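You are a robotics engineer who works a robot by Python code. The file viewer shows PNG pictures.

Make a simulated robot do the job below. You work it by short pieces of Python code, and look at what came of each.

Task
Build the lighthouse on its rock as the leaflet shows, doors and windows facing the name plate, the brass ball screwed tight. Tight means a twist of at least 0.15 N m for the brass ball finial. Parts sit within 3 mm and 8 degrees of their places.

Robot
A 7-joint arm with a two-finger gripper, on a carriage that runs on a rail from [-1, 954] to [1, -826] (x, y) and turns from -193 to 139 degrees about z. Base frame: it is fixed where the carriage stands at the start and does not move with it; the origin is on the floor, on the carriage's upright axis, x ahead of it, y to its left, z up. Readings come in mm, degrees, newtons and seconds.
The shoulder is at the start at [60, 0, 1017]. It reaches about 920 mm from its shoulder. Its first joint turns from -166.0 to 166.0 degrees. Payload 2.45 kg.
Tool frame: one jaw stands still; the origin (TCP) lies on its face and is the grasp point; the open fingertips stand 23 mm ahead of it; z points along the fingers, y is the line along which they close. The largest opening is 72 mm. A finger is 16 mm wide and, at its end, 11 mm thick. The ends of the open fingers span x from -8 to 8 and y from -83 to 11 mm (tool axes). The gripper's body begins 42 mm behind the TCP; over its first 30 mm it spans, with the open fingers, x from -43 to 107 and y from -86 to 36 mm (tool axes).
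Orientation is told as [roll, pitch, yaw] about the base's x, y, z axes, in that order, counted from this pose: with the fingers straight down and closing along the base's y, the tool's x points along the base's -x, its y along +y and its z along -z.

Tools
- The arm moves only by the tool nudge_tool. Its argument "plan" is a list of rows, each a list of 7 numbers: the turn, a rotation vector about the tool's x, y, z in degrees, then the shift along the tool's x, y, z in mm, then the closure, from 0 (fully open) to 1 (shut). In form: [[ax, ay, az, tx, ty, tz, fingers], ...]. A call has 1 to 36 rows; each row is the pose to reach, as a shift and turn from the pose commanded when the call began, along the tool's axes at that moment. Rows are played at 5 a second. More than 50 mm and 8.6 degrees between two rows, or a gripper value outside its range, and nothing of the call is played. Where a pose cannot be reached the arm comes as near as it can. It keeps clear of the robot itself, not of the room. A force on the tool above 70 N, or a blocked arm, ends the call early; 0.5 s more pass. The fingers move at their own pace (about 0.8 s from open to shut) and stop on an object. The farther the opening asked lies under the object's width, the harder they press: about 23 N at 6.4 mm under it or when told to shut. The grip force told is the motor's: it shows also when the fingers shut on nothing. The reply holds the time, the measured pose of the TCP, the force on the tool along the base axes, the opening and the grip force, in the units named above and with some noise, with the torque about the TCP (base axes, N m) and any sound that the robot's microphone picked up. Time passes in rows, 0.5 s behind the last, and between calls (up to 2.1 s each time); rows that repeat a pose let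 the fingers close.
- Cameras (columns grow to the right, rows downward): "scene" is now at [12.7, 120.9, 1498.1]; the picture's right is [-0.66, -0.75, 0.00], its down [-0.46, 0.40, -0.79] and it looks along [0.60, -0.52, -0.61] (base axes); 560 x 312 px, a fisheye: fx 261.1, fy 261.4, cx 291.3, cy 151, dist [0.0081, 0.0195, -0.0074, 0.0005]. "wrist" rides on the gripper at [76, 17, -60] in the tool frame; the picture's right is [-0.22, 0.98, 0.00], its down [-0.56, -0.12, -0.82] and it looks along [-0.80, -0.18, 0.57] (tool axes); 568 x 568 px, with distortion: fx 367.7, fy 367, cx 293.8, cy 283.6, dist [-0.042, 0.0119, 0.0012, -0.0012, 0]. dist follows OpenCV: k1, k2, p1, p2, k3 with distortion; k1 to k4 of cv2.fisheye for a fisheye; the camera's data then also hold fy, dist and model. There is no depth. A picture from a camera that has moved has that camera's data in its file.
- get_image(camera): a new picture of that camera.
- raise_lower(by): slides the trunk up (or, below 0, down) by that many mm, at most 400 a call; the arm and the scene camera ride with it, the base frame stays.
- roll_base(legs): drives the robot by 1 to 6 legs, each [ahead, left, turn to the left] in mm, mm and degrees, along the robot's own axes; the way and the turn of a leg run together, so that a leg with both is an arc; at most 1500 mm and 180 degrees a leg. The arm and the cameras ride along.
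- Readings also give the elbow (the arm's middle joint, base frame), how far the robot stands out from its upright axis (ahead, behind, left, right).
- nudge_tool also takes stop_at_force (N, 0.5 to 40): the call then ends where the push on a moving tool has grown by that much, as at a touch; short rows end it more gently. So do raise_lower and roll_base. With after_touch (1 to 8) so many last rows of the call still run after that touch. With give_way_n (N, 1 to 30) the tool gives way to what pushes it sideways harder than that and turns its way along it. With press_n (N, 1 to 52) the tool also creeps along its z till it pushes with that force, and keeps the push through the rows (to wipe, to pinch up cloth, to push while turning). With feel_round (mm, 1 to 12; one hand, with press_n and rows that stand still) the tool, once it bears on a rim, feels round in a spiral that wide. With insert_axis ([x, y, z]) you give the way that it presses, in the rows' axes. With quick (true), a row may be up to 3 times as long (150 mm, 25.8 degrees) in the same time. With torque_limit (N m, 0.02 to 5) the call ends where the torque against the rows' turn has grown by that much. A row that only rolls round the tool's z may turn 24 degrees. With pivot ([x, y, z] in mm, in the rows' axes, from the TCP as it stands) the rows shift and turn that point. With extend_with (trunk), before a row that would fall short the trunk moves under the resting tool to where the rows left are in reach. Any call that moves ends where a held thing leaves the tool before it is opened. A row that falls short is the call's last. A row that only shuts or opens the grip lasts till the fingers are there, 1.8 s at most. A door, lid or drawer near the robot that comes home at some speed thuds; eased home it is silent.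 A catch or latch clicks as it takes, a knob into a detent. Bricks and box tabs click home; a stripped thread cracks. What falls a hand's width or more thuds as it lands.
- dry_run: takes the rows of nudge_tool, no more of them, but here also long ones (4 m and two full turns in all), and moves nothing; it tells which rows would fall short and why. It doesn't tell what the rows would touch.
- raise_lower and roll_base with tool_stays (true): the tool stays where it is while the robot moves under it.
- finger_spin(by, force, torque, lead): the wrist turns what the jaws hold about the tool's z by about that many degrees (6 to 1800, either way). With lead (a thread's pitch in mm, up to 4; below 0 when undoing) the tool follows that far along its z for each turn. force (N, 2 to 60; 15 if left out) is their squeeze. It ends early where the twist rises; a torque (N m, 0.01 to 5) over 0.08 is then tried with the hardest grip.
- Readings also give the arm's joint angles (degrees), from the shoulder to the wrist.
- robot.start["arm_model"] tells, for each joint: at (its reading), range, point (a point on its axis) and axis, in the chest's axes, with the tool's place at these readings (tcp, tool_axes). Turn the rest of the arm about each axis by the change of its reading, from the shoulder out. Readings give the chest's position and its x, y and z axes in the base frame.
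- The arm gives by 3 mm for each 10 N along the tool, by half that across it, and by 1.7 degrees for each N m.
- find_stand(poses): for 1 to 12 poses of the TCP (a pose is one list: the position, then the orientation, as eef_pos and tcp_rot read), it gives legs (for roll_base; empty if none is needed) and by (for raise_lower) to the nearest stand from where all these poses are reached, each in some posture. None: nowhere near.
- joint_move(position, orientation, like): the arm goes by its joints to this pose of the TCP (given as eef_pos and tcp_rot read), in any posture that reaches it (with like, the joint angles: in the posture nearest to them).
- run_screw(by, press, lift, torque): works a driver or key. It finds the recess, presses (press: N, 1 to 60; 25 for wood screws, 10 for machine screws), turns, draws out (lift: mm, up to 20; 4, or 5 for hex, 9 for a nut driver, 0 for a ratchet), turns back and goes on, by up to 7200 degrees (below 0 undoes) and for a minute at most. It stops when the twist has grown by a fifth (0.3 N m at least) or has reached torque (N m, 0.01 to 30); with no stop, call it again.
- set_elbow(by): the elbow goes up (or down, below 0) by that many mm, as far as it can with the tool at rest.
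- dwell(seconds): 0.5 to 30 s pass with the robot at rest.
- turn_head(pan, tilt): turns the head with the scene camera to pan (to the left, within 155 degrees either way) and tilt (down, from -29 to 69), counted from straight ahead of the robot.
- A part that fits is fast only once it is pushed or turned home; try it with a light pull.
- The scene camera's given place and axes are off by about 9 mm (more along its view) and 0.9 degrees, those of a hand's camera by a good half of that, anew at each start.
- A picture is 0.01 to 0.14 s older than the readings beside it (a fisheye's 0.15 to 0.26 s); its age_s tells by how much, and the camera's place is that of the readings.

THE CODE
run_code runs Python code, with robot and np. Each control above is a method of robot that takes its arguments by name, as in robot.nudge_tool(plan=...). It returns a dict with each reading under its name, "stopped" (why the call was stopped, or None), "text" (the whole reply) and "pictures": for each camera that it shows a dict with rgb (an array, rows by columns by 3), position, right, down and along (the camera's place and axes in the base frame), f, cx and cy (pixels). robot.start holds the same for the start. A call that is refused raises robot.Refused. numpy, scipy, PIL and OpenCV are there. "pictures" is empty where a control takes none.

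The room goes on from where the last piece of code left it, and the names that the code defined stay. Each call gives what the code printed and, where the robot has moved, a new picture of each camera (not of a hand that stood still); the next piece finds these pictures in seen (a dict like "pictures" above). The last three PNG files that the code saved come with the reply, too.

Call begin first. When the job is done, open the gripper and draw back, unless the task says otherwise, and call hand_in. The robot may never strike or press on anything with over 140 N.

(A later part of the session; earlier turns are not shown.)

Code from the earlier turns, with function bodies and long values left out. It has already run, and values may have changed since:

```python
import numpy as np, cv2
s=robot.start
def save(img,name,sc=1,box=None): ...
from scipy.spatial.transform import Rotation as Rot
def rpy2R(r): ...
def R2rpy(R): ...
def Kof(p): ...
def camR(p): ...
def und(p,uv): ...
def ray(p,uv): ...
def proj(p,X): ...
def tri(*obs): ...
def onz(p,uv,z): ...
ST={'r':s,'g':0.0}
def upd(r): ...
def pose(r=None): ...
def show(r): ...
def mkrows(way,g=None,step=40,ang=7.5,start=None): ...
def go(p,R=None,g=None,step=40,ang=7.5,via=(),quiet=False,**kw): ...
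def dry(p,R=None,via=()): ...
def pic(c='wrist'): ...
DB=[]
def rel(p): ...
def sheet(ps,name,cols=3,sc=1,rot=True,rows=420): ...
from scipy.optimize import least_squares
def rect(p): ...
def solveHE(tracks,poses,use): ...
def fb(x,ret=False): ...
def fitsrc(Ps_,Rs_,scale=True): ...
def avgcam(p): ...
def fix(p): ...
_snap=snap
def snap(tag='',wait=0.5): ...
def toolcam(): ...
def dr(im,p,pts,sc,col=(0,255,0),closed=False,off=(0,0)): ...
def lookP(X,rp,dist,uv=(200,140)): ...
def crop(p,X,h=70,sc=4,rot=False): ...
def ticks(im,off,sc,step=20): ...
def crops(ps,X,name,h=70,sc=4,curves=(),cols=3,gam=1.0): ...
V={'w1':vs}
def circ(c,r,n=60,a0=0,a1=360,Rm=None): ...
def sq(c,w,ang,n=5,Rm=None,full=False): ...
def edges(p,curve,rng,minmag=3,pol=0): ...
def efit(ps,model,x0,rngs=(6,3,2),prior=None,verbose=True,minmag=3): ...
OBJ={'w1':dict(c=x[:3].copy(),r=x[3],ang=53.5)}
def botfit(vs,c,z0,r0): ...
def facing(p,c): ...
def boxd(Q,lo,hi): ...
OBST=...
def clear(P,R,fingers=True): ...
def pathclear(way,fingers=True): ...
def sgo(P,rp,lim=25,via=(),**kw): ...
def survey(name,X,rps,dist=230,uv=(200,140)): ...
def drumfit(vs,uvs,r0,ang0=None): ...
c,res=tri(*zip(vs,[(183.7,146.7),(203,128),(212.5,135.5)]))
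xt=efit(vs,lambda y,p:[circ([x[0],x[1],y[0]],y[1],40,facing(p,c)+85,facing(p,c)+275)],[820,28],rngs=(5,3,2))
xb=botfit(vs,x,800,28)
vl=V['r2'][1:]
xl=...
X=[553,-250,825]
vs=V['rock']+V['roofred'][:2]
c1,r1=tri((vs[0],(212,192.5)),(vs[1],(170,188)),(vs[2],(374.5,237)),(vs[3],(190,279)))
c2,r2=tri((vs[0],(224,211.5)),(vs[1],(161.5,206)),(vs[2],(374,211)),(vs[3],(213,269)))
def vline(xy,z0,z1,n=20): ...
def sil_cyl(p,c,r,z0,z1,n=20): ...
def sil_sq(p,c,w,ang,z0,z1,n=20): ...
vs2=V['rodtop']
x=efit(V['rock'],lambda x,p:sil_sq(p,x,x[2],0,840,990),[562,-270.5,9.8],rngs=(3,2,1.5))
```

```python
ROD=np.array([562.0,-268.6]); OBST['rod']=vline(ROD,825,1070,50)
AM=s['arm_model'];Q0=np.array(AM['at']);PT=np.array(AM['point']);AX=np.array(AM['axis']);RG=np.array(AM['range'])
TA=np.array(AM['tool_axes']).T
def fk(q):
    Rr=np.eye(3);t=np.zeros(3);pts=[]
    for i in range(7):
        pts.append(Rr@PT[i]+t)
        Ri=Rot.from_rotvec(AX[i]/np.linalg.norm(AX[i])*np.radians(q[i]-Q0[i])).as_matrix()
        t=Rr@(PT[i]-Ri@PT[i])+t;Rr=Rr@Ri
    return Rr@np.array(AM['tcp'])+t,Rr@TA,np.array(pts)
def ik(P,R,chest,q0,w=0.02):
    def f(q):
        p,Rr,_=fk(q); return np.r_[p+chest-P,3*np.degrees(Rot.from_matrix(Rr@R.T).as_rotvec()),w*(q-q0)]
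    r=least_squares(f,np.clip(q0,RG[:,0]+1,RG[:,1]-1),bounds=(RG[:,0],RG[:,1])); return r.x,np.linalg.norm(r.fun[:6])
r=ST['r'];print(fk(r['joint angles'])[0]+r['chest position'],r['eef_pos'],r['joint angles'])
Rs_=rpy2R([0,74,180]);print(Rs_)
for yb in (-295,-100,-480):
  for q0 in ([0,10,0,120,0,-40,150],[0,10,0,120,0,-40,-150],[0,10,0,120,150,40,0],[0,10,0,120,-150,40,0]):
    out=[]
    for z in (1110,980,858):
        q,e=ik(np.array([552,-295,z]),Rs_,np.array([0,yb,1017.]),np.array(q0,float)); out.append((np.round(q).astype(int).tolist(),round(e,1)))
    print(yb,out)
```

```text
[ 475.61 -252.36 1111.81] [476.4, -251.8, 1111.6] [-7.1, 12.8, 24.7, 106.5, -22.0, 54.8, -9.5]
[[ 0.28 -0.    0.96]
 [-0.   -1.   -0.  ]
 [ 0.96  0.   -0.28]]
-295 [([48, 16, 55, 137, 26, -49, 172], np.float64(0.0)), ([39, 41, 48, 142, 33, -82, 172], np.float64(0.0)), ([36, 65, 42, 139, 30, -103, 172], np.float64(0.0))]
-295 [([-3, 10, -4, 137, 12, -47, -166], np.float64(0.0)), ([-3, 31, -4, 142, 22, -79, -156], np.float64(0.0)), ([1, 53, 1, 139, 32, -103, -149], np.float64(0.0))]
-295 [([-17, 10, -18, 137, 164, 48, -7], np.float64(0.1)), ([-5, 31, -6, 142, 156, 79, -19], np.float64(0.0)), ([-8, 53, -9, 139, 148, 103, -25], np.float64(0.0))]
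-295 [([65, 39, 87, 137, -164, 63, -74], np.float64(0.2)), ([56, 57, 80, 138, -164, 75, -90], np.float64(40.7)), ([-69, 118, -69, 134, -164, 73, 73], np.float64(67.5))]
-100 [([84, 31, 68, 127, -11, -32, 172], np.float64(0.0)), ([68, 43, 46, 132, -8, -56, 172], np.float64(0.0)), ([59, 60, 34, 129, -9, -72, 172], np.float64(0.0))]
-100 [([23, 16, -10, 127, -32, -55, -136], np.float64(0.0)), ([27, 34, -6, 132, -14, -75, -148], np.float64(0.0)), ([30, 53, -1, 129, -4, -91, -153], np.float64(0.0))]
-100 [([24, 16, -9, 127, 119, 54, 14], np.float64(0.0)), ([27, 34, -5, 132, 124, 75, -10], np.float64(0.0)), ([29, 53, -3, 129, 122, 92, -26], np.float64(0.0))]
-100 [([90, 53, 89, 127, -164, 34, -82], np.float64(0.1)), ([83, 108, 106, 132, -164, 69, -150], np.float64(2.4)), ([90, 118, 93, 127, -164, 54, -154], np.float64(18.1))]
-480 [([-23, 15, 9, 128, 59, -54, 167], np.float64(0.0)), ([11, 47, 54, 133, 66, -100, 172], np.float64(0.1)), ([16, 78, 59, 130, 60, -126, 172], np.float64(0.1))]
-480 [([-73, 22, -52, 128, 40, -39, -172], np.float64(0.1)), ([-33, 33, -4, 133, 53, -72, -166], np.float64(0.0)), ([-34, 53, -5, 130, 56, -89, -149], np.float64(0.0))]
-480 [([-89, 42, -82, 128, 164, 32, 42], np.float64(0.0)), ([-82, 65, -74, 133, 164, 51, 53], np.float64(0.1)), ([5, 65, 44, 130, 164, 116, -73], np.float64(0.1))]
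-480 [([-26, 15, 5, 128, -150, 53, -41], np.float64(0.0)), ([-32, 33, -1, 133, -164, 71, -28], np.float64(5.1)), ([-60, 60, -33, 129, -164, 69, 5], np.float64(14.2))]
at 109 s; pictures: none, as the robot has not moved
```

```python
ST['est']=(DB[-1]['Pt'],DB[-1]['Rt'])
def rpose(r): return np.array(r['eef_pos'],float),rpy2R(r['tcp_rot'])
def pose(r=None): return rpose(r) if r is not None else ST['est']
def blend(P,R,w):
    P0,Ra=ST['est']; ST['est']=(P0+w*(P-P0),Ra@Rot.from_rotvec(w*Rot.from_matrix(Ra.T@R).as_rotvec()).as_matrix())
def reset(r): upd(r); ST['est']=rpose(r); return r
def go(p,R=None,g=None,step=40,ang=7.5,via=(),quiet=False,hold=0,**kw):
    if R is not None and np.array(R).shape==(3,): R=rpy2R(R)
    way=[(a,(rpy2R(b) if b is not None and np.array(b).shape==(3,) else b)) for a,b in via]+[(p,R)]
    rows=mkrows(way,g,step,ang); rows+=[rows[-1]]*hold
    assert len(rows)<=36,len(rows)
    P0,Ra=pose()
    r=upd(robot.nudge_tool(plan=rows,**kw))
    if g is not None: ST['g']=g
    Pm,Rm=rpose(r); Pe=P0+Ra@np.array(rows[-1][3:6]); Re=Ra@Rot.from_rotvec(np.radians(rows[-1][:3])).as_matrix()
    if r['stopped'] or np.linalg.norm(Pe-Pm)>5 or any(k in kw for k in('press_n','give_way_n')): ST['est']=(Pm,Rm)
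    else:
        ST['est']=(Pe,Re)
        if np.linalg.norm(Pe-P0)>25: blend(Pm,Rm,0.3)
    if not quiet: show(r)
    known=('time','eef_pos','tcp_rot','ft_force','moment','finger_gap','grasp_force','joint angles','elbow','joints allow','trunk travel','robot x','stands out','chest','head pan')
    ex=[l for l in r['text'].split('\n') if not l.startswith(known)]
    if ex: print('  !!',ex)
    return r
def rel_go(d,**kw): return go(pose()[0]+np.array(d,float),pose()[1],**kw)
def G(gap): return float(np.clip(1-gap/72,0,1))
def grip(gap,**kw): return go(pose()[0],pose()[1],g=G(gap),hold=2,**kw)
def snap(tag='',wait=0.5):
    p=fix(_snap(tag,wait)); p['est']=ST['est']; return p
def topP(c,r,z,yaw,off=0):
    R=rpy2R([0,0,yaw]); P=np.array([c[0],c[1],z])+R[:,1]*(r+off); return P
o=OBJ['r2']; yaw=-90
sgo(topP(o['c'],24.8,900,yaw,6),[0,0,yaw],via=[([500,-400,1130],[0,0,10]),(topP(o['c'],24.8,1000,yaw,6),[0,0,yaw])])
p=snap(); print(p['Pt'],pose()[0])
x=efit([p],lambda x,p:[circ([x[0],x[1],842],23.35)]+sq([x[0],x[1],842],10.4,x[2]),list(o['c'][:2])+[o['ang']])
crops([p],o['c'],'a.png',h=110,sc=3,curves=[circ(o['c'],o['r'])])
```

```text
t 113.8 pos [720.5, -593.3, 899.8] rot [-0.3, -0.2, -90.1] F [0.3, -0.4, 0.5] M [0.02, -0.01, 0.02] gap 71.9 gf 0.0 stop None
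[ 719.68 -592.6   900.47] [ 720.58 -592.24  899.94]
fit [ 690.62 -594.66   84.04] med 0.55 n 10
at 115 s; pictures: scene, wrist, a.png
```

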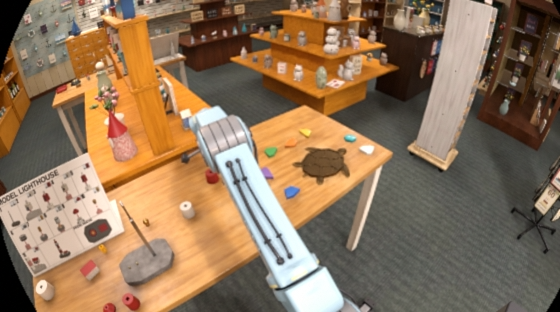

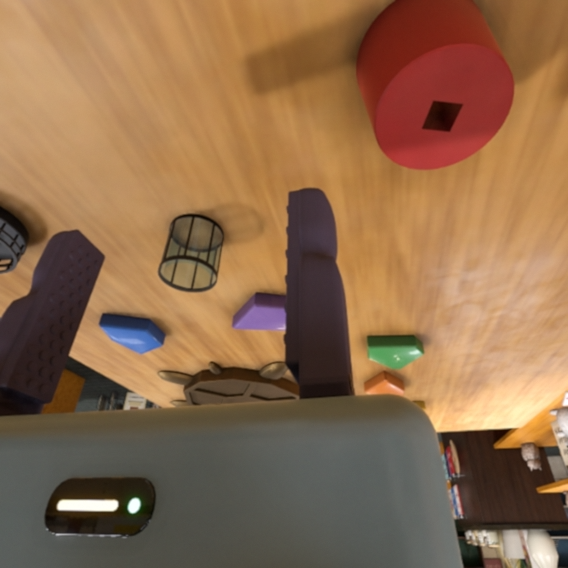

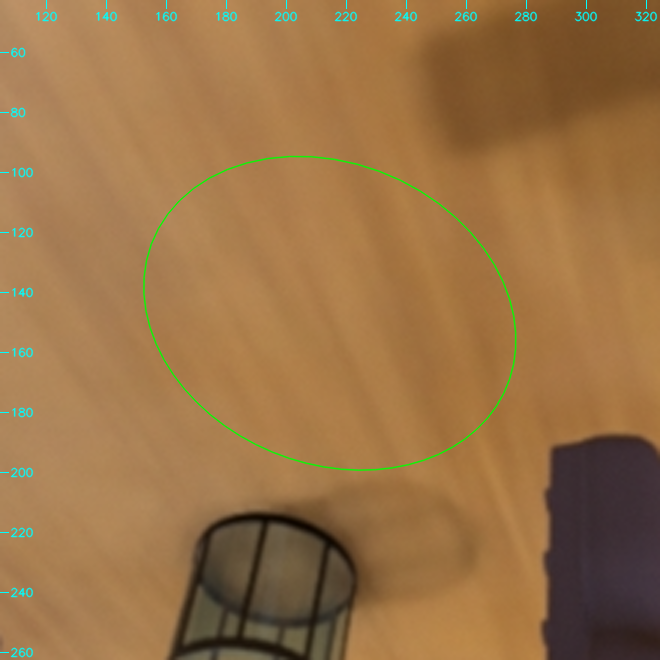

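```python
print(ST['r']['text'])
c=onz(p,(442,116),842);print(c)
x=efit([p],lambda x,p:[circ(x[:3],23.35)],c)
q=np.array([onz(p,u,842) for u in [(432.5,100.5),(463,104),(450,132),(422,128)]]); d=np.roll(q,-1,0)-q; print(np.linalg.norm(d,axis=1),np.degrees(np.arctan2(d[:,1],d[:,0]))%90)
im=cv2.resize(p['rgb'],None,fx=2,fy=2,interpolation=cv2.INTER_CUBIC)
dr(im,p,circ(x,23.35),2);dr(im,p,circ([x[0],x[1],800.5],26.1),2);dr(im,p,circ(OBJ['lan']['c'],17.2),2);dr(im,p,circ([503,-633,821],27.6),2)
save(im[:820],'a.png')
r=robot.turn_head(pan=0,tilt=45); S=pic('scene'); save(S,'b.png',3)
```

```text
time: 114.6
eef_pos: [720.7, -593.1, 900.0]
tcp_rot: [-0.3, -0.2, -90.0]
ft_force: [0.8, 0.7, -0.4]
mean force: [0.09, 0.2, 0.46]
moment: [-0.01, 0.01, 0.02]
finger_gap: 71.9
grasp_force: 0.0
joint angles: [7.0, 58.4, -7.4, 59.1, -13.9, 74.3, 55.4]
elbow: [423.8, -521.9, 1197.8]
trunk travel left (down, up): [-500.0, 90.0]
robot x, y, heading: [3.0, -477.2, 0.1]
stands out: [783.0, 228.0, 1638.0, 562.0]
chest position: [-0.1, -474.1, 1017.5]
chest axes: [[1.0, 0.0016, 0.0], [-0.0016, 1.0, 0.0], [0.0, 0.0, 1.0]]
head pan, tilt: [-41.2, 37.6]
[ 773.17 -593.99  842.  ]
fit [ 772.94 -593.96  841.5 ] med 0.08 n 59
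[10.83 10.74 10.74 10.34] [71.82 72.86 69.7  73.4 ]
at 116 s; pictures: scene, wrist, a.png, b.png
```

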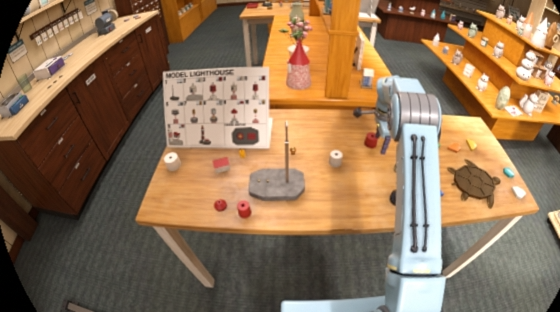

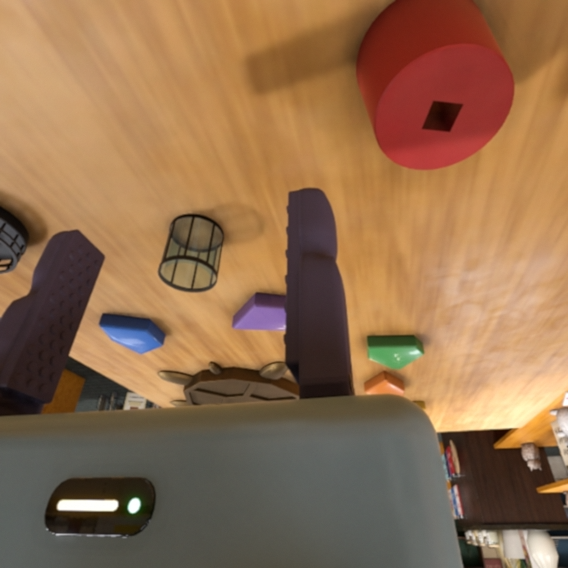

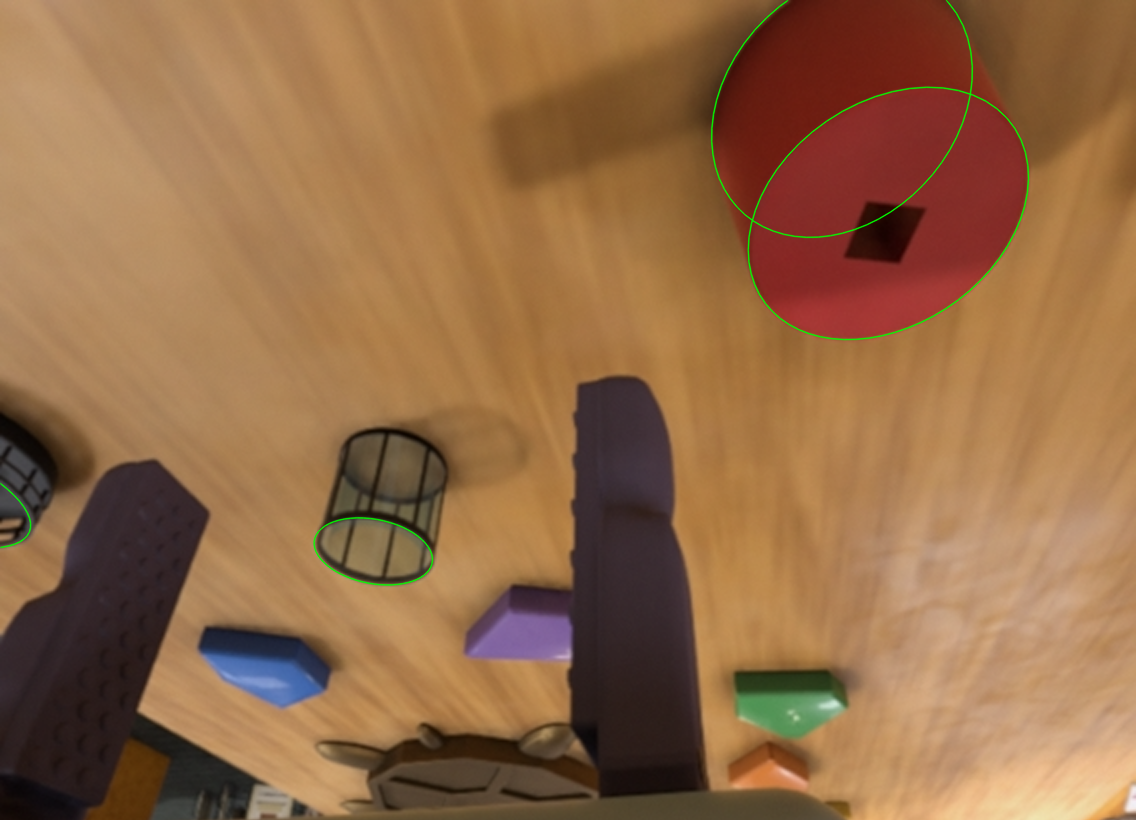

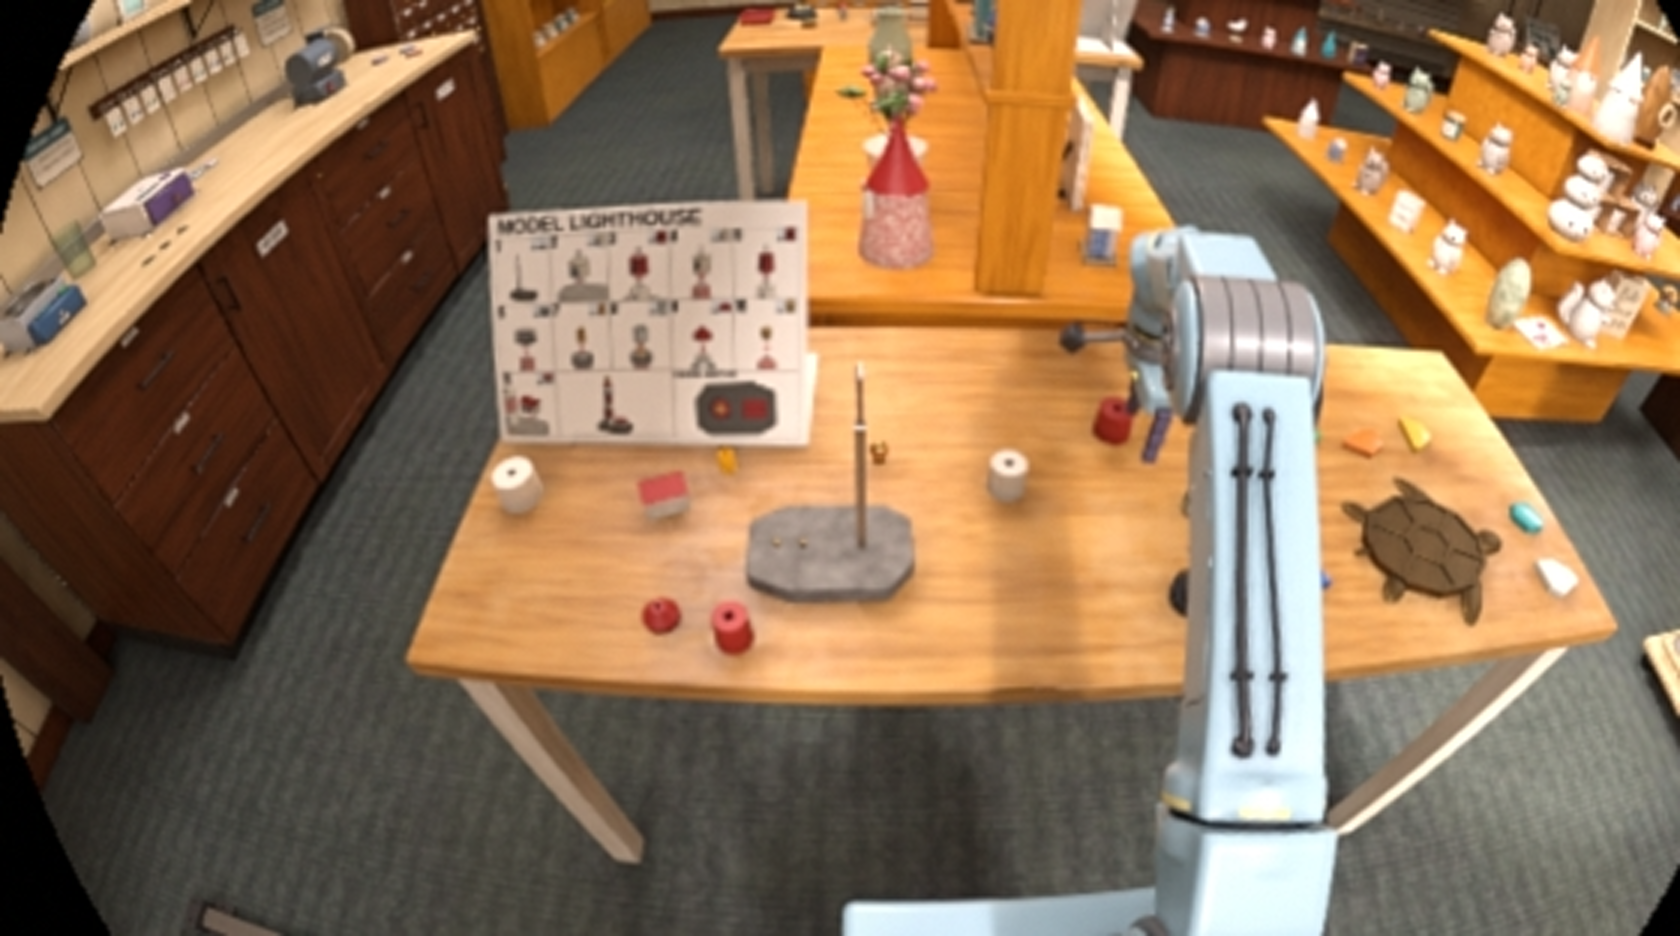

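```python
o=OBJ['r2']; o['c']=np.array([773,-594,842.]); o['ang']=72; yaw=30
sgo(topP(o['c'],24.8,900,yaw,6),[0,0,yaw],via=[([730,-590,930],[0,0,-80]),(topP(o['c'],24.8,930,yaw,6),[0,0,yaw])])
def holefit(p,c,r,ang,z=842,name='a.png'):
    x=efit([p],lambda x,p:[circ([x[0],x[1],z],r)],c[:2],rngs=(10,5,2))
    y=efit([p],lambda y,p:sq([y[0],y[1],z],y[3],y[2],n=7),[x[0],x[1],ang,10.4],rngs=(4,2,1.5))
    crops([p],[x[0],x[1],z],name,h=110,sc=3,curves=[circ([x[0],x[1],z],r)]+sq([y[0],y[1],z],y[3],y[2],full=True))
    return np.array([x[0],x[1],z]),y[2]
p=snap(); print(p['Pt'],pose()[0])
c,a=holefit(p,o['c'],23.35,72)
```

```text
t 120.1 pos [756.0, -566.7, 901.1] rot [-0.1, 0.2, 29.5] F [-0.4, -0.3, 0.3] M [0.02, -0.03, 0.01] gap 71.9 gf 0.1 stop None
[ 755.84 -566.31  900.89] [ 757.12 -567.14  900.33]
fit [ 773.43 -592.59] med 0.3 n 59
fit [ 773.96 -592.55   71.45   10.54] med 0.04 n 28
at 121 s; pictures: scene, wrist, a.png
```

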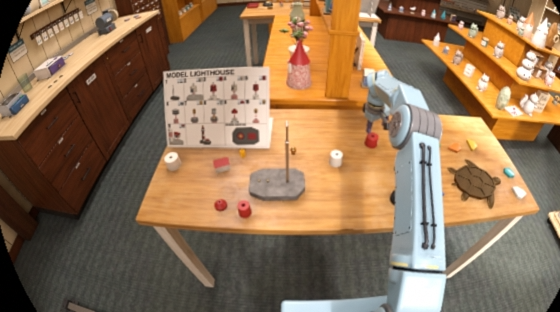

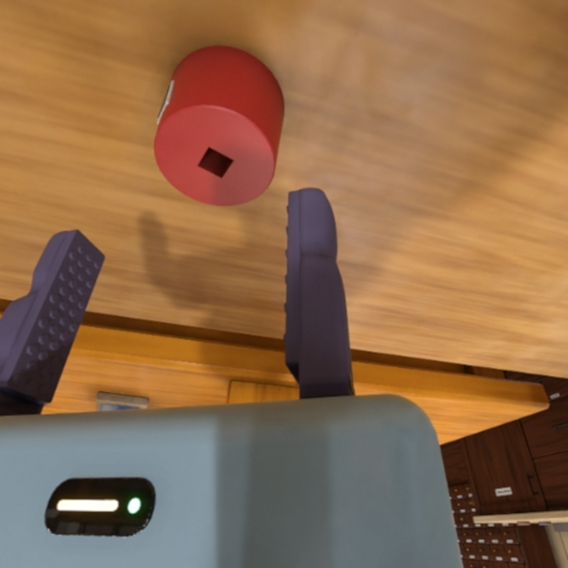

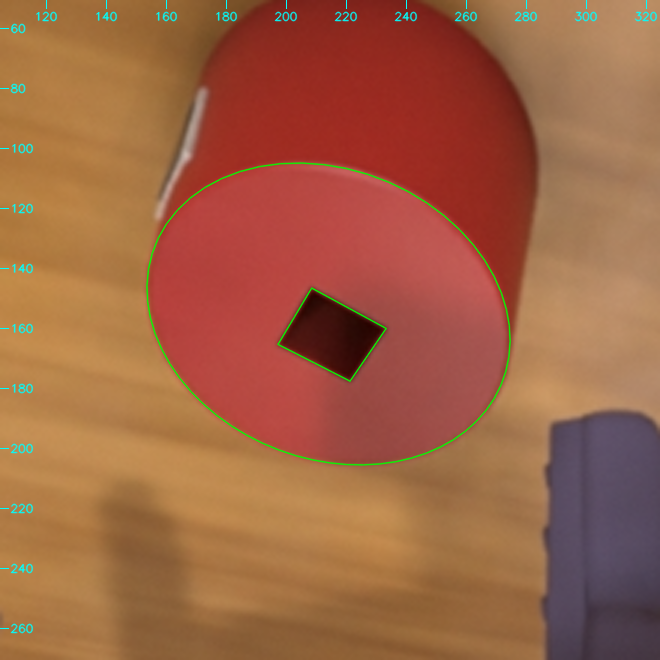

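```python
def toest(p,X): return p['est'][0]+p['est'][1]@(p['Rt'].T@(np.array(X)-p['Pt']))
ce=toest(p,c); print(ce)
go(topP(ce,24.9,842,yaw,6),[0,0,yaw],step=20,stop_at_force=8)
go(topP(ce,24.9,842,yaw,0.7),[0,0,yaw])
grip(38)
p=snap(); show(ST['r'])
rel_go([0,0,40],step=20)
```

```text
[ 774.96 -593.1   841.38]
t 123.3 pos [757.8, -567.6, 842.6] rot [-0.1, 0.3, 29.9] F [0.4, -0.5, 0.8] M [0.04, 0.0, 0.0] gap 71.9 gf 0.0 stop None
t 123.9 pos [761.2, -571.5, 842.1] rot [-0.2, 0.3, 30.0] F [0.0, -0.5, 0.4] M [0.04, 0.02, -0.04] gap 71.9 gf 0.1 stop None
t 125.1 pos [761.2, -571.7, 842.0] rot [0.3, 0.1, 30.0] F [-0.3, 0.2, 0.1] M [-0.01, -0.04, 0.0] gap 48.5 gf 22.6 stop None
  !! ['mean force: [0.07, -0.23, 0.04]']
t 125.6 pos [761.2, -571.7, 842.0] rot [0.3, 0.1, 30.0] F [-0.6, -0.3, -0.7] M [0.0, -0.03, 0.0] gap 48.5 gf 23.0 stop None
t 126.5 pos [761.2, -571.3, 881.9] rot [0.3, 0.1, 30.0] F [0.4, 1.3, -0.9] M [0.01, 0.0, 0.02] gap 48.5 gf 23.0 stop None
at 126 s; pictures: scene, wrist
```

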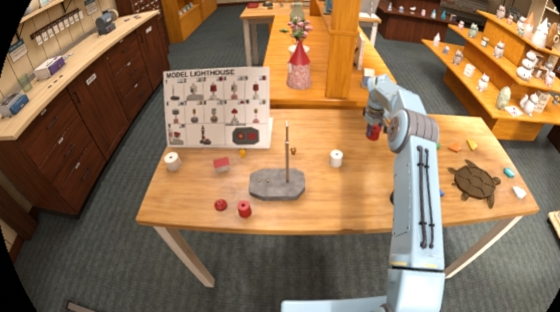

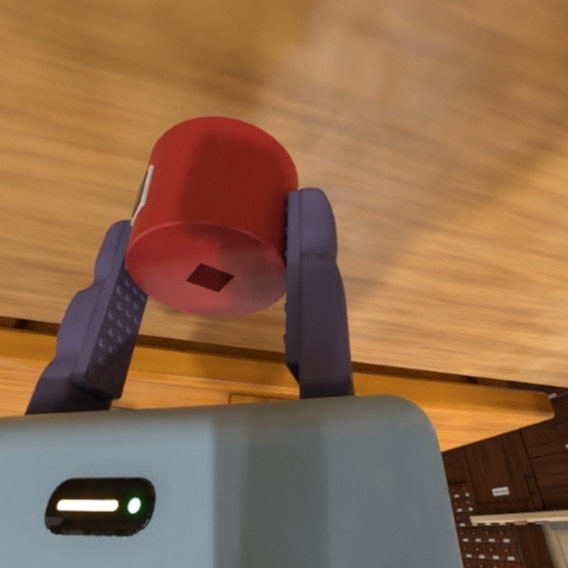

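```python
y2=138.5
P2=topP([530,-455],24.3,848,y2)
dry(P2,[0,0,y2],via=[(pose()[0]+[0,0,40],None),(P2+[0,0,70],[0,0,y2])])
sgo(P2,[0,0,y2],via=[(pose()[0]+[0,0,40],None),(P2+[0,0,70],[0,0,y2])],step=30,ang=6)
print(ST['r']['joint angles'])
r=rel_go([0,0,-9],step=1,stop_at_force=3)
```

```text
every row is in reach
t 131.8 pos [513.7, -473.6, 847.4] rot [0.1, 0.0, 138.4] F [-0.2, -0.1, 0.2] M [0.01, -0.01, 0.02] gap 48.5 gf 22.5 stop None
[24.4, 43.7, 33.0, 116.8, -54.3, 37.8, -107.6]
t 133.7 pos [512.6, -473.7, 842.7] rot [0.1, 0.0, 138.4] F [0.0, 0.4, 1.2] M [0.0, -0.01, 0.01] gap 48.5 gf 22.5 stop stopped in row 7: the force on the tool changed by as much as was asked; the commanded pose now lies on the row's line, as far along as the tool got
  !! ["stopped in row 7: the force on the tool changed by as much as was asked; the commanded pose now lies on the row's line, as far along as the tool got"]
at 134 s; pictures: scene, wrist
```

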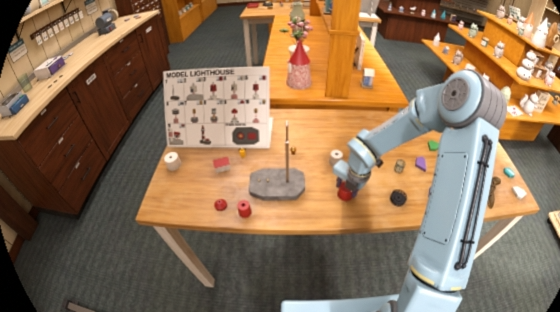

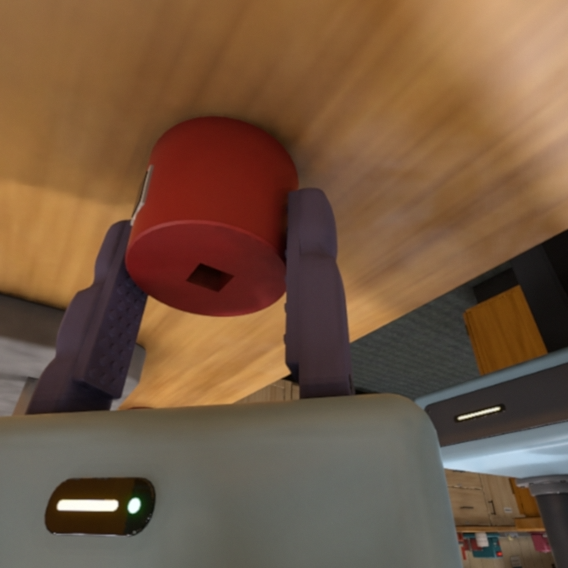

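```python
def release_top(gap=72,side=4,up=58):
    grip(gap,quiet=True); P,R=pose(); go(P+R[:,1]*side+[0,0,up],R,via=[(P+R[:,1]*side,R)],step=25)
release_top()
p=snap(); c,a=holefit(p,[530,-455],23.35,0,name='b.png'); OBJ['r2'].update(c=c,ang=a)
o=OBJ['w2']; yaw=41.6
sgo(topP(o['c'],22.2,900,yaw,6),[0,0,yaw],via=[(pose()[0]+[0,0,20],None),(topP(o['c'],22.2,920,yaw,6),[0,0,yaw])])
p=snap(); c,a=holefit(p,o['c'],20.73,41.6)
```

```text
!! ['mean force: [0.05, 0.01, -0.02]']
t 136.0 pos [509.6, -478.3, 900.7] rot [0.1, 0.0, 138.4] F [-0.4, 0.4, -0.2] M [0.0, -0.01, 0.0] gap 71.8 gf 0.1 stop None
fit [ 529.82 -456.78] med 0.32 n 58
fit [ 529.69 -456.34   -0.1    10.47] med 0.03 n 28
t 139.9 pos [653.6, -414.4, 900.7] rot [-0.1, -0.2, 41.5] F [-0.4, -0.8, 0.2] M [0.03, 0.02, -0.01] gap 71.8 gf 0.1 stop None
fit [ 673.65 -438.41] med 0.14 n 60
fit [ 673.97 -438.3    41.77   10.58] med 0.03 n 28
at 140 s; pictures: scene, wrist, b.png, a.png
```

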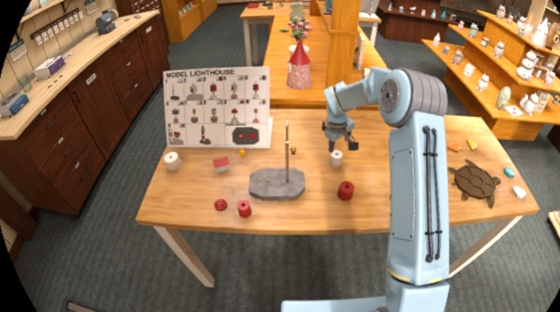

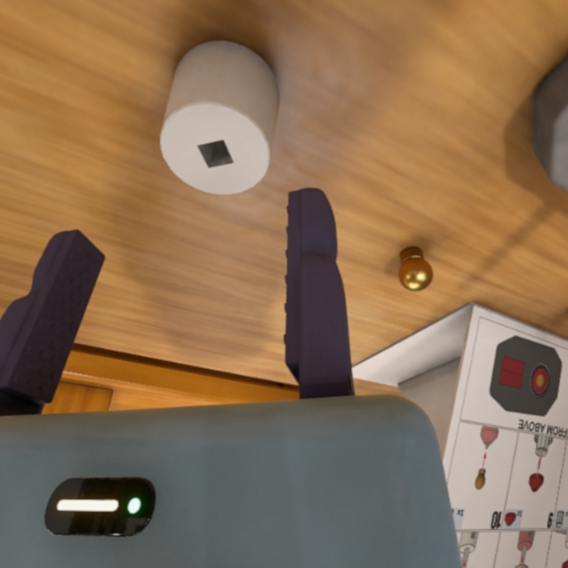

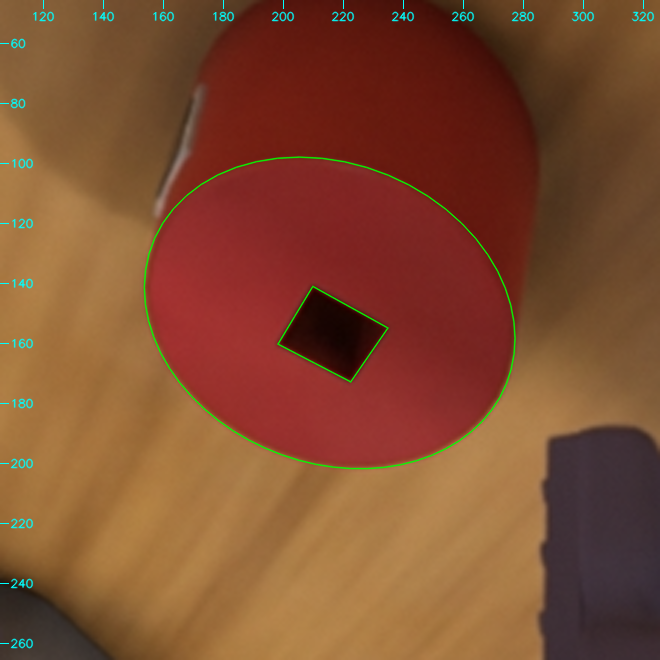

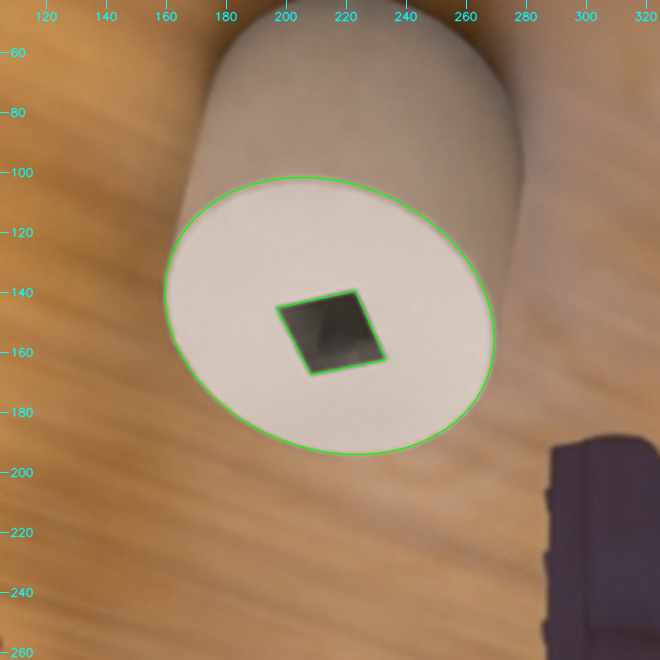

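```python
def pick_top(p,c,rg,yaw,z=842,gap=None):
    ce=toest(p,c)
    r=go(topP(ce,rg,z,yaw,6),[0,0,yaw],step=20,stop_at_force=8); assert not r['stopped']
    go(topP(ce,rg,z,yaw,0.7),[0,0,yaw],quiet=True)
    r=grip(2*rg-11 if gap is None else gap); return r
def setdown(d=9):
    r=rel_go([0,0,-d],step=1,stop_at_force=3); return r
pick_top(p,c,22.2,yaw)
P2=topP([650,-455],21.7,848,0)
go(P2,[0,0,yaw-a],via=[(pose()[0]+[0,0,20],None),(P2+[0,0,14],[0,0,yaw-a])],step=20,ang=6)
r=setdown(); assert r['stopped']
release_top()
p=snap(); c,a=holefit(p,[650,-455],20.73,0,name='b.png'); OBJ['w2'].update(c=c,ang=a)
```

```text
t 143.2 pos [655.2, -419.3, 842.7] rot [0.1, -0.3, 41.5] F [0.1, -0.9, 0.0] M [0.0, -0.01, -0.02] gap 71.8 gf 0.1 stop None
t 144.9 pos [658.0, -423.7, 841.2] rot [0.1, -0.3, 41.5] F [0.1, 0.5, -0.2] M [0.0, 0.03, 0.05] gap 42.8 gf 20.9 stop None
  !! ['mean force: [0.08, -0.16, 0.13]']
t 147.2 pos [649.9, -431.4, 847.0] rot [0.0, 0.0, 0.0] F [-0.5, 0.1, -0.2] M [0.01, 0.01, -0.03] gap 42.8 gf 21.4 stop None
t 149.5 pos [650.2, -433.0, 840.6] rot [0.0, 0.0, 0.0] F [-0.3, -0.3, 0.3] M [0.01, -0.01, 0.0] gap 42.8 gf 21.0 stop stopped in row 9: the force on the tool changed by as much as was asked; the commanded pose now lies on the row's line, as far along as the tool got
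  !! ["stopped in row 9: the force on the tool changed by as much as was asked; the commanded pose now lies on the row's line, as far along as the tool got"]
  !! ['mean force: [-0.21, 0.0, 0.08]']
t 152.1 pos [650.8, -428.2, 900.1] rot [0.0, 0.0, 0.1] F [0.3, 0.6, -0.6] M [0.0, 0.02, 0.01] gap 72.1 gf 0.2 stop None
fit [ 649.64 -454.04] med 0.06 n 59
fit [ 650.05 -454.2     0.27   10.54] med 0.03 n 28
at 153 s; pictures: scene, wrist, b.png
```

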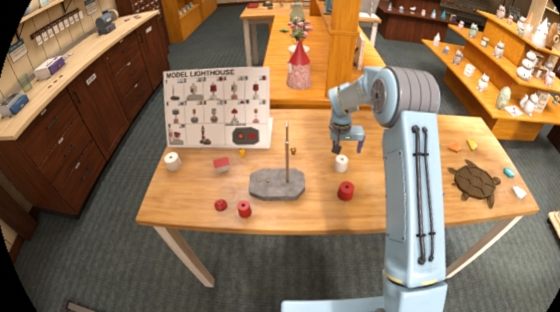

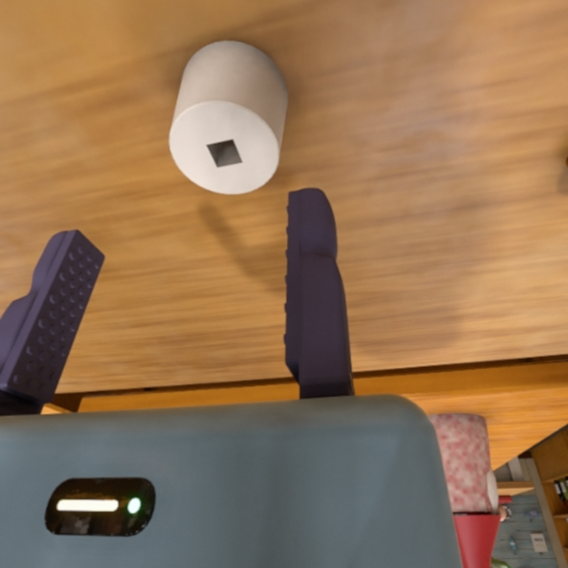

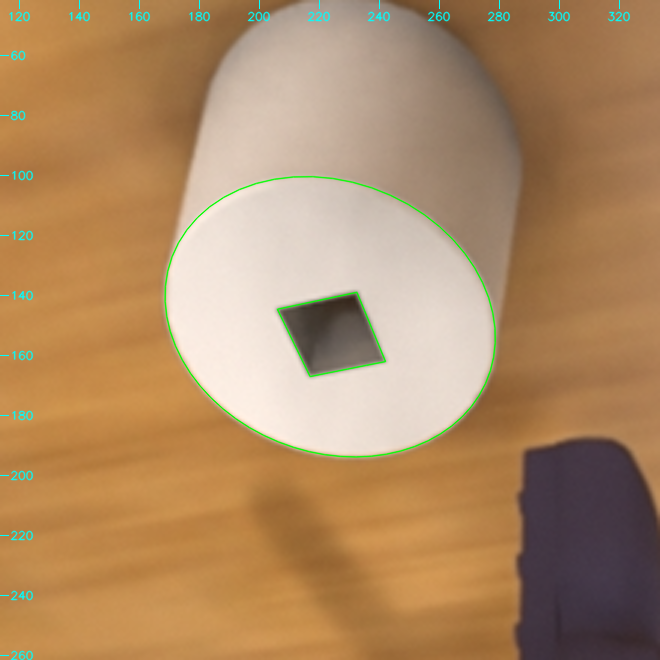

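```python
sgo([400,-480,1140],[0,0,0],via=[([640,-450,1000],None),([560,-470,1140],None)])
r=reset(robot.roll_base(legs=[[0,420,0]])); show(r); print(r['chest position'],r['joint angles'])
o=OBJ['rA']; yaw=-57.5
sgo(topP(o['c'],19.5,900,yaw,6),[0,0,yaw],via=[(topP(o['c'],19.5,1000,yaw,6),[0,0,yaw])])
p=snap(); c,a=holefit(p,o['c'],18.0,32.5); print(ST['r']['elbow'])
```

```text
t 155.6 pos [401.1, -480.7, 1141.9] rot [0.0, 0.0, 0.0] F [0.4, -0.2, -0.4] M [-0.02, -0.01, 0.01] gap 72.1 gf 0.0 stop None
t 158.0 pos [400.6, -67.1, 1141.4] rot [-0.1, 0.0, -0.1] F [0.5, 1.0, -0.3] M [-0.04, 0.03, -0.01] gap 72.1 gf 0.0 stop None
[1.3, -60.5, 1017.6] [6.7, -1.3, 5.5, 115.8, -21.7, 77.3, -22.9]
t 160.8 pos [480.0, -127.6, 899.6] rot [0.0, 0.1, -57.4] F [0.0, 0.7, -0.1] M [-0.01, -0.01, -0.01] gap 72.1 gf 0.1 stop None
fit [ 458.18 -139.93] med 0.1 n 58
fit [ 458.21 -140.44   32.5    10.56] med 0.05 n 28
[293.1, -91.4, 1348.8]
at 161 s; pictures: scene, wrist, a.png
```

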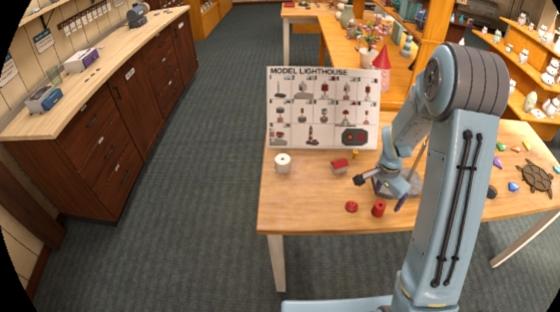

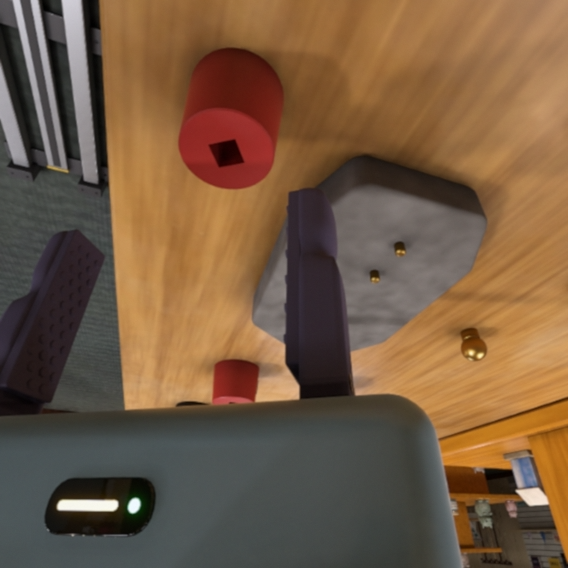

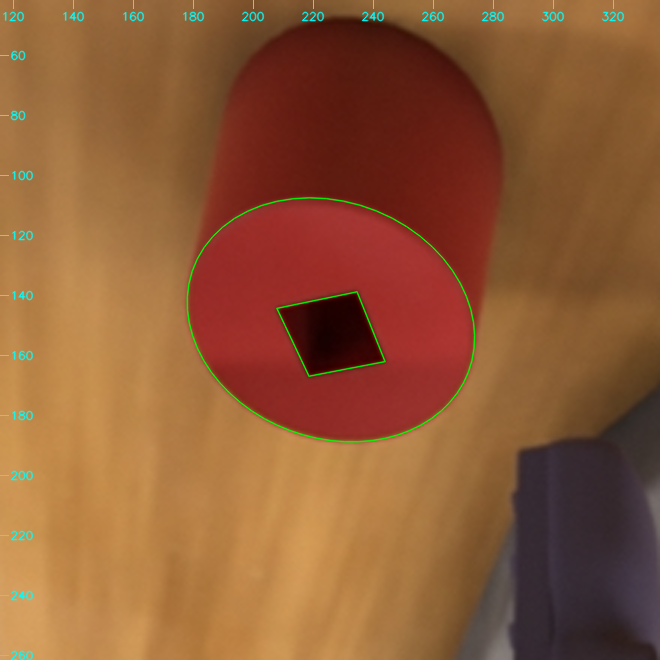

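```python
pick_top(p,c,19.5,yaw)
P2=topP([450,-142],19,848,0)
go(P2,[0,0,0],via=[(pose()[0]+[0,0,20],None),(P2+[0,0,14],[0,0,0])],step=20,ang=6)
r=setdown(10); assert r['stopped']
release_top()
p=snap(); c,a=holefit(p,[450,-142],18,0,name='b.png'); OBJ['rA'].update(c=c,ang=a)
o=OBJ['w1']; yaw=53.5
sgo(topP(o['c'],27.7,900,yaw,6),[0,0,yaw],via=[(pose()[0]+[0,0,30],None),(topP(o['c'],27.7,930,yaw,6),[0,0,yaw])])
p=snap(); c,a=holefit(p,o['c'],26.0,53.5); print(ST['r']['elbow'],clear(*pose()))
```

```text
t 164.0 pos [481.1, -126.0, 841.3] rot [0.0, 0.1, -57.4] F [-0.9, 0.1, -0.6] M [-0.01, 0.01, 0.01] gap 72.1 gf 0.0 stop None
t 165.8 pos [473.1, -127.0, 843.2] rot [-0.1, 0.1, -57.8] F [-0.2, -0.1, 0.2] M [0.03, -0.01, -0.01] gap 37.3 gf 20.5 stop None
  !! ['mean force: [0.0, -0.11, 0.06]']
t 168.7 pos [448.4, -122.9, 847.8] rot [0.1, -0.1, -0.2] F [-0.2, 0.3, 0.0] M [0.01, 0.04, 0.01] gap 37.3 gf 21.0 stop None
t 170.8 pos [449.2, -122.6, 842.4] rot [0.1, -0.1, -0.3] F [-0.6, 0.4, 0.8] M [-0.03, 0.02, -0.01] gap 37.3 gf 21.0 stop stopped in row 8: the force on the tool changed by as much as was asked; the commanded pose now lies on the row's line, as far along as the tool got
  !! ["stopped in row 8: the force on the tool changed by as much as was asked; the commanded pose now lies on the row's line, as far along as the tool got"]
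  !! ['mean force: [0.03, 0.39, 0.14]']
t 173.0 pos [448.3, -117.7, 901.2] rot [0.0, -0.1, -0.3] F [0.2, 0.0, 0.2] M [-0.04, 0.01, -0.03] gap 71.5 gf 0.0 stop None
fit [ 451.03 -142.04] med 0.34 n 59
fit [ 451.44 -142.22   -0.22   10.5 ] med 0.03 n 28
t 176.2 pos [619.7, 180.6, 900.3] rot [-0.1, 0.1, 53.8] F [0.5, 0.6, 0.1] M [0.0, 0.01, -0.01] gap 71.5 gf 0.2 stop None
fit [649.51 160.71] med 0.33 n 60
fit [650.   161.04  54.03  10.58] med 0.04 n 28
[390.6, 10.8, 1243.1] {'rod': np.float64(314.83111216929854), 'leaf': np.float64(67.44670154229082)}
at 177 s; pictures: scene, wrist, b.png, a.png
```

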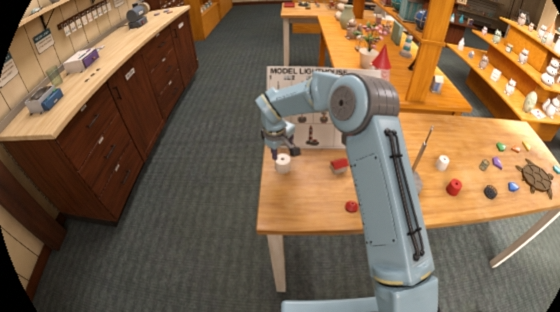

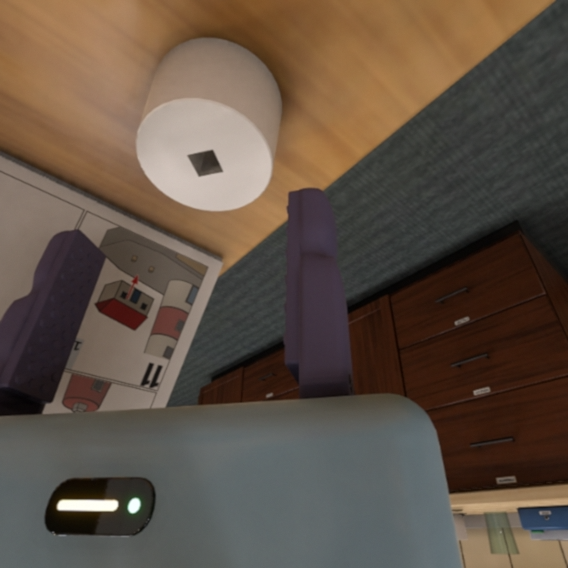

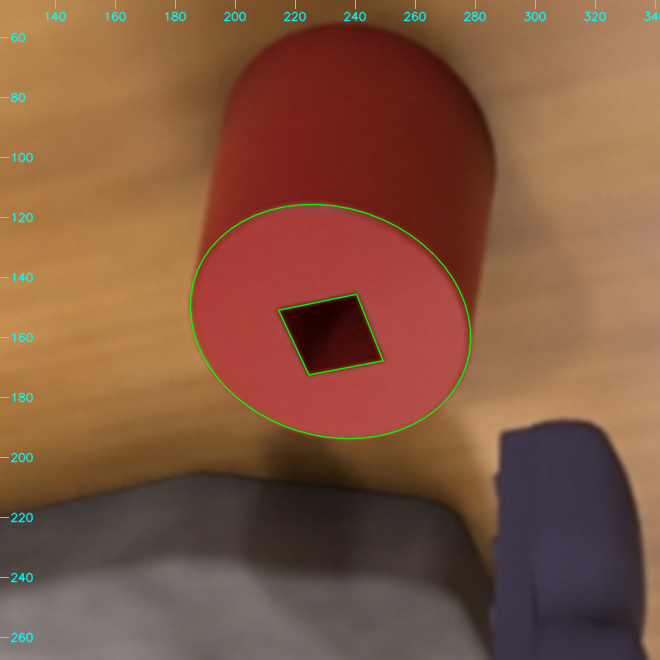

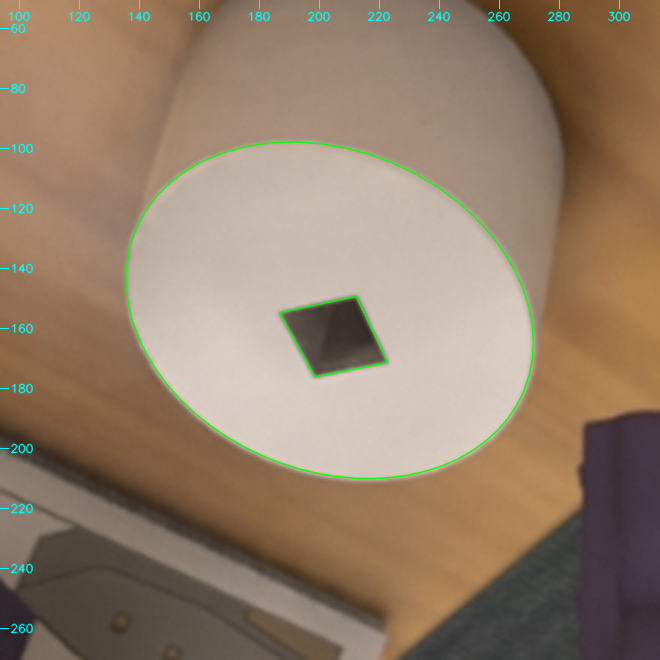

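```python
pick_top(p,c,27.7,yaw)
P2=topP([580,120],27.2,848,-0.5)
go(P2,[0,0,-0.5],via=[(pose()[0]+[0,0,20],None),(P2+[0,0,14],[0,0,-0.5])],step=20,ang=6)
r=setdown(10); assert r['stopped']
release_top()
p=snap(); c,a=holefit(p,[580,120],26,0,name='b.png'); OBJ['w1'].update(c=c,ang=a)
sgo([500,90,1050],[0,0,0])
r=reset(robot.roll_base(legs=[[0,330,0]])) if False else None
for yb in (-60,100,280):
    for P in ([570,92,836],[500,92,1000]):
        q,e=ik(np.array(P,float),Rs_,np.array([0,yb,1017.]),np.array([0,30,0,130,0,-70,-150.])); print(yb,P,np.round(q),round(e,1),fk(q)[2][3])
```

```text
t 179.6 pos [625.2, 181.0, 840.7] rot [-0.1, 0.0, 53.8] F [-0.2, 0.5, -0.1] M [-0.01, 0.04, 0.01] gap 71.5 gf 0.1 stop None
t 181.2 pos [627.3, 177.6, 842.9] rot [-0.1, 0.1, 53.8] F [-0.4, -0.6, 0.9] M [-0.01, -0.01, -0.02] gap 53.8 gf 20.9 stop None
  !! ['mean force: [0.29, -0.35, 0.18]']
t 184.1 pos [579.5, 146.5, 848.6] rot [0.1, 0.0, -0.6] F [-0.5, -0.6, -0.1] M [0.01, 0.0, -0.01] gap 53.8 gf 21.5 stop None
t 186.4 pos [580.2, 148.5, 842.4] rot [0.1, 0.0, -0.5] F [0.5, -0.3, -0.3] M [0.03, 0.01, -0.01] gap 53.8 gf 20.9 stop stopped in row 9: the force on the tool changed by as much as was asked; the commanded pose now lies on the row's line, as far along as the tool got
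  !! ["stopped in row 9: the force on the tool changed by as much as was asked; the commanded pose now lies on the row's line, as far along as the tool got"]
  !! ['mean force: [0.05, 0.08, -0.02]']
t 188.7 pos [579.0, 152.7, 901.5] rot [0.1, -0.1, -0.5] F [0.5, -0.4, -1.0] M [-0.04, 0.0, 0.03] gap 71.7 gf 0.0 stop None
fit [577.49 120.95] med 0.13 n 60
fit [577.82 120.79  -0.47  10.43] med 0.04 n 28
t 190.6 pos [497.0, 90.0, 1049.6] rot [0.2, 0.3, 0.0] F [0.1, -0.1, 0.6] M [0.0, 0.02, 0.03] gap 71.7 gf 0.1 stop None
-60 [570, 92, 836] [ -23.   56.    2.  129.   52.  -95. -151.] 0.0 [388.97 141.03 195.19]
-60 [500, 92, 1000] [ -27.   26.    3.  144.   54.  -79. -164.] 0.0 [250.24 100.17 346.39]
100 [570, 92, 836] [   3.   56.    1.  135.   30. -102. -150.] 0.0 [417.93 -15.39 194.57]
100 [500, 92, 1000] [ -19.   25.  -24.  147.   12.  -73. -148.] 21.7 [256.7   49.69 353.62]
280 [570, 92, 836] [  25.   56.   -6.  126.   -1.  -93. -149.] 0.0 [ 384.81 -152.76  193.32]
280 [500, 92, 1000] [  24.   28.  -13.  141.  -16.  -81. -144.] 0.0 [261.05 -99.43 340.44]
at 191 s; pictures: scene, wrist, b.png
```

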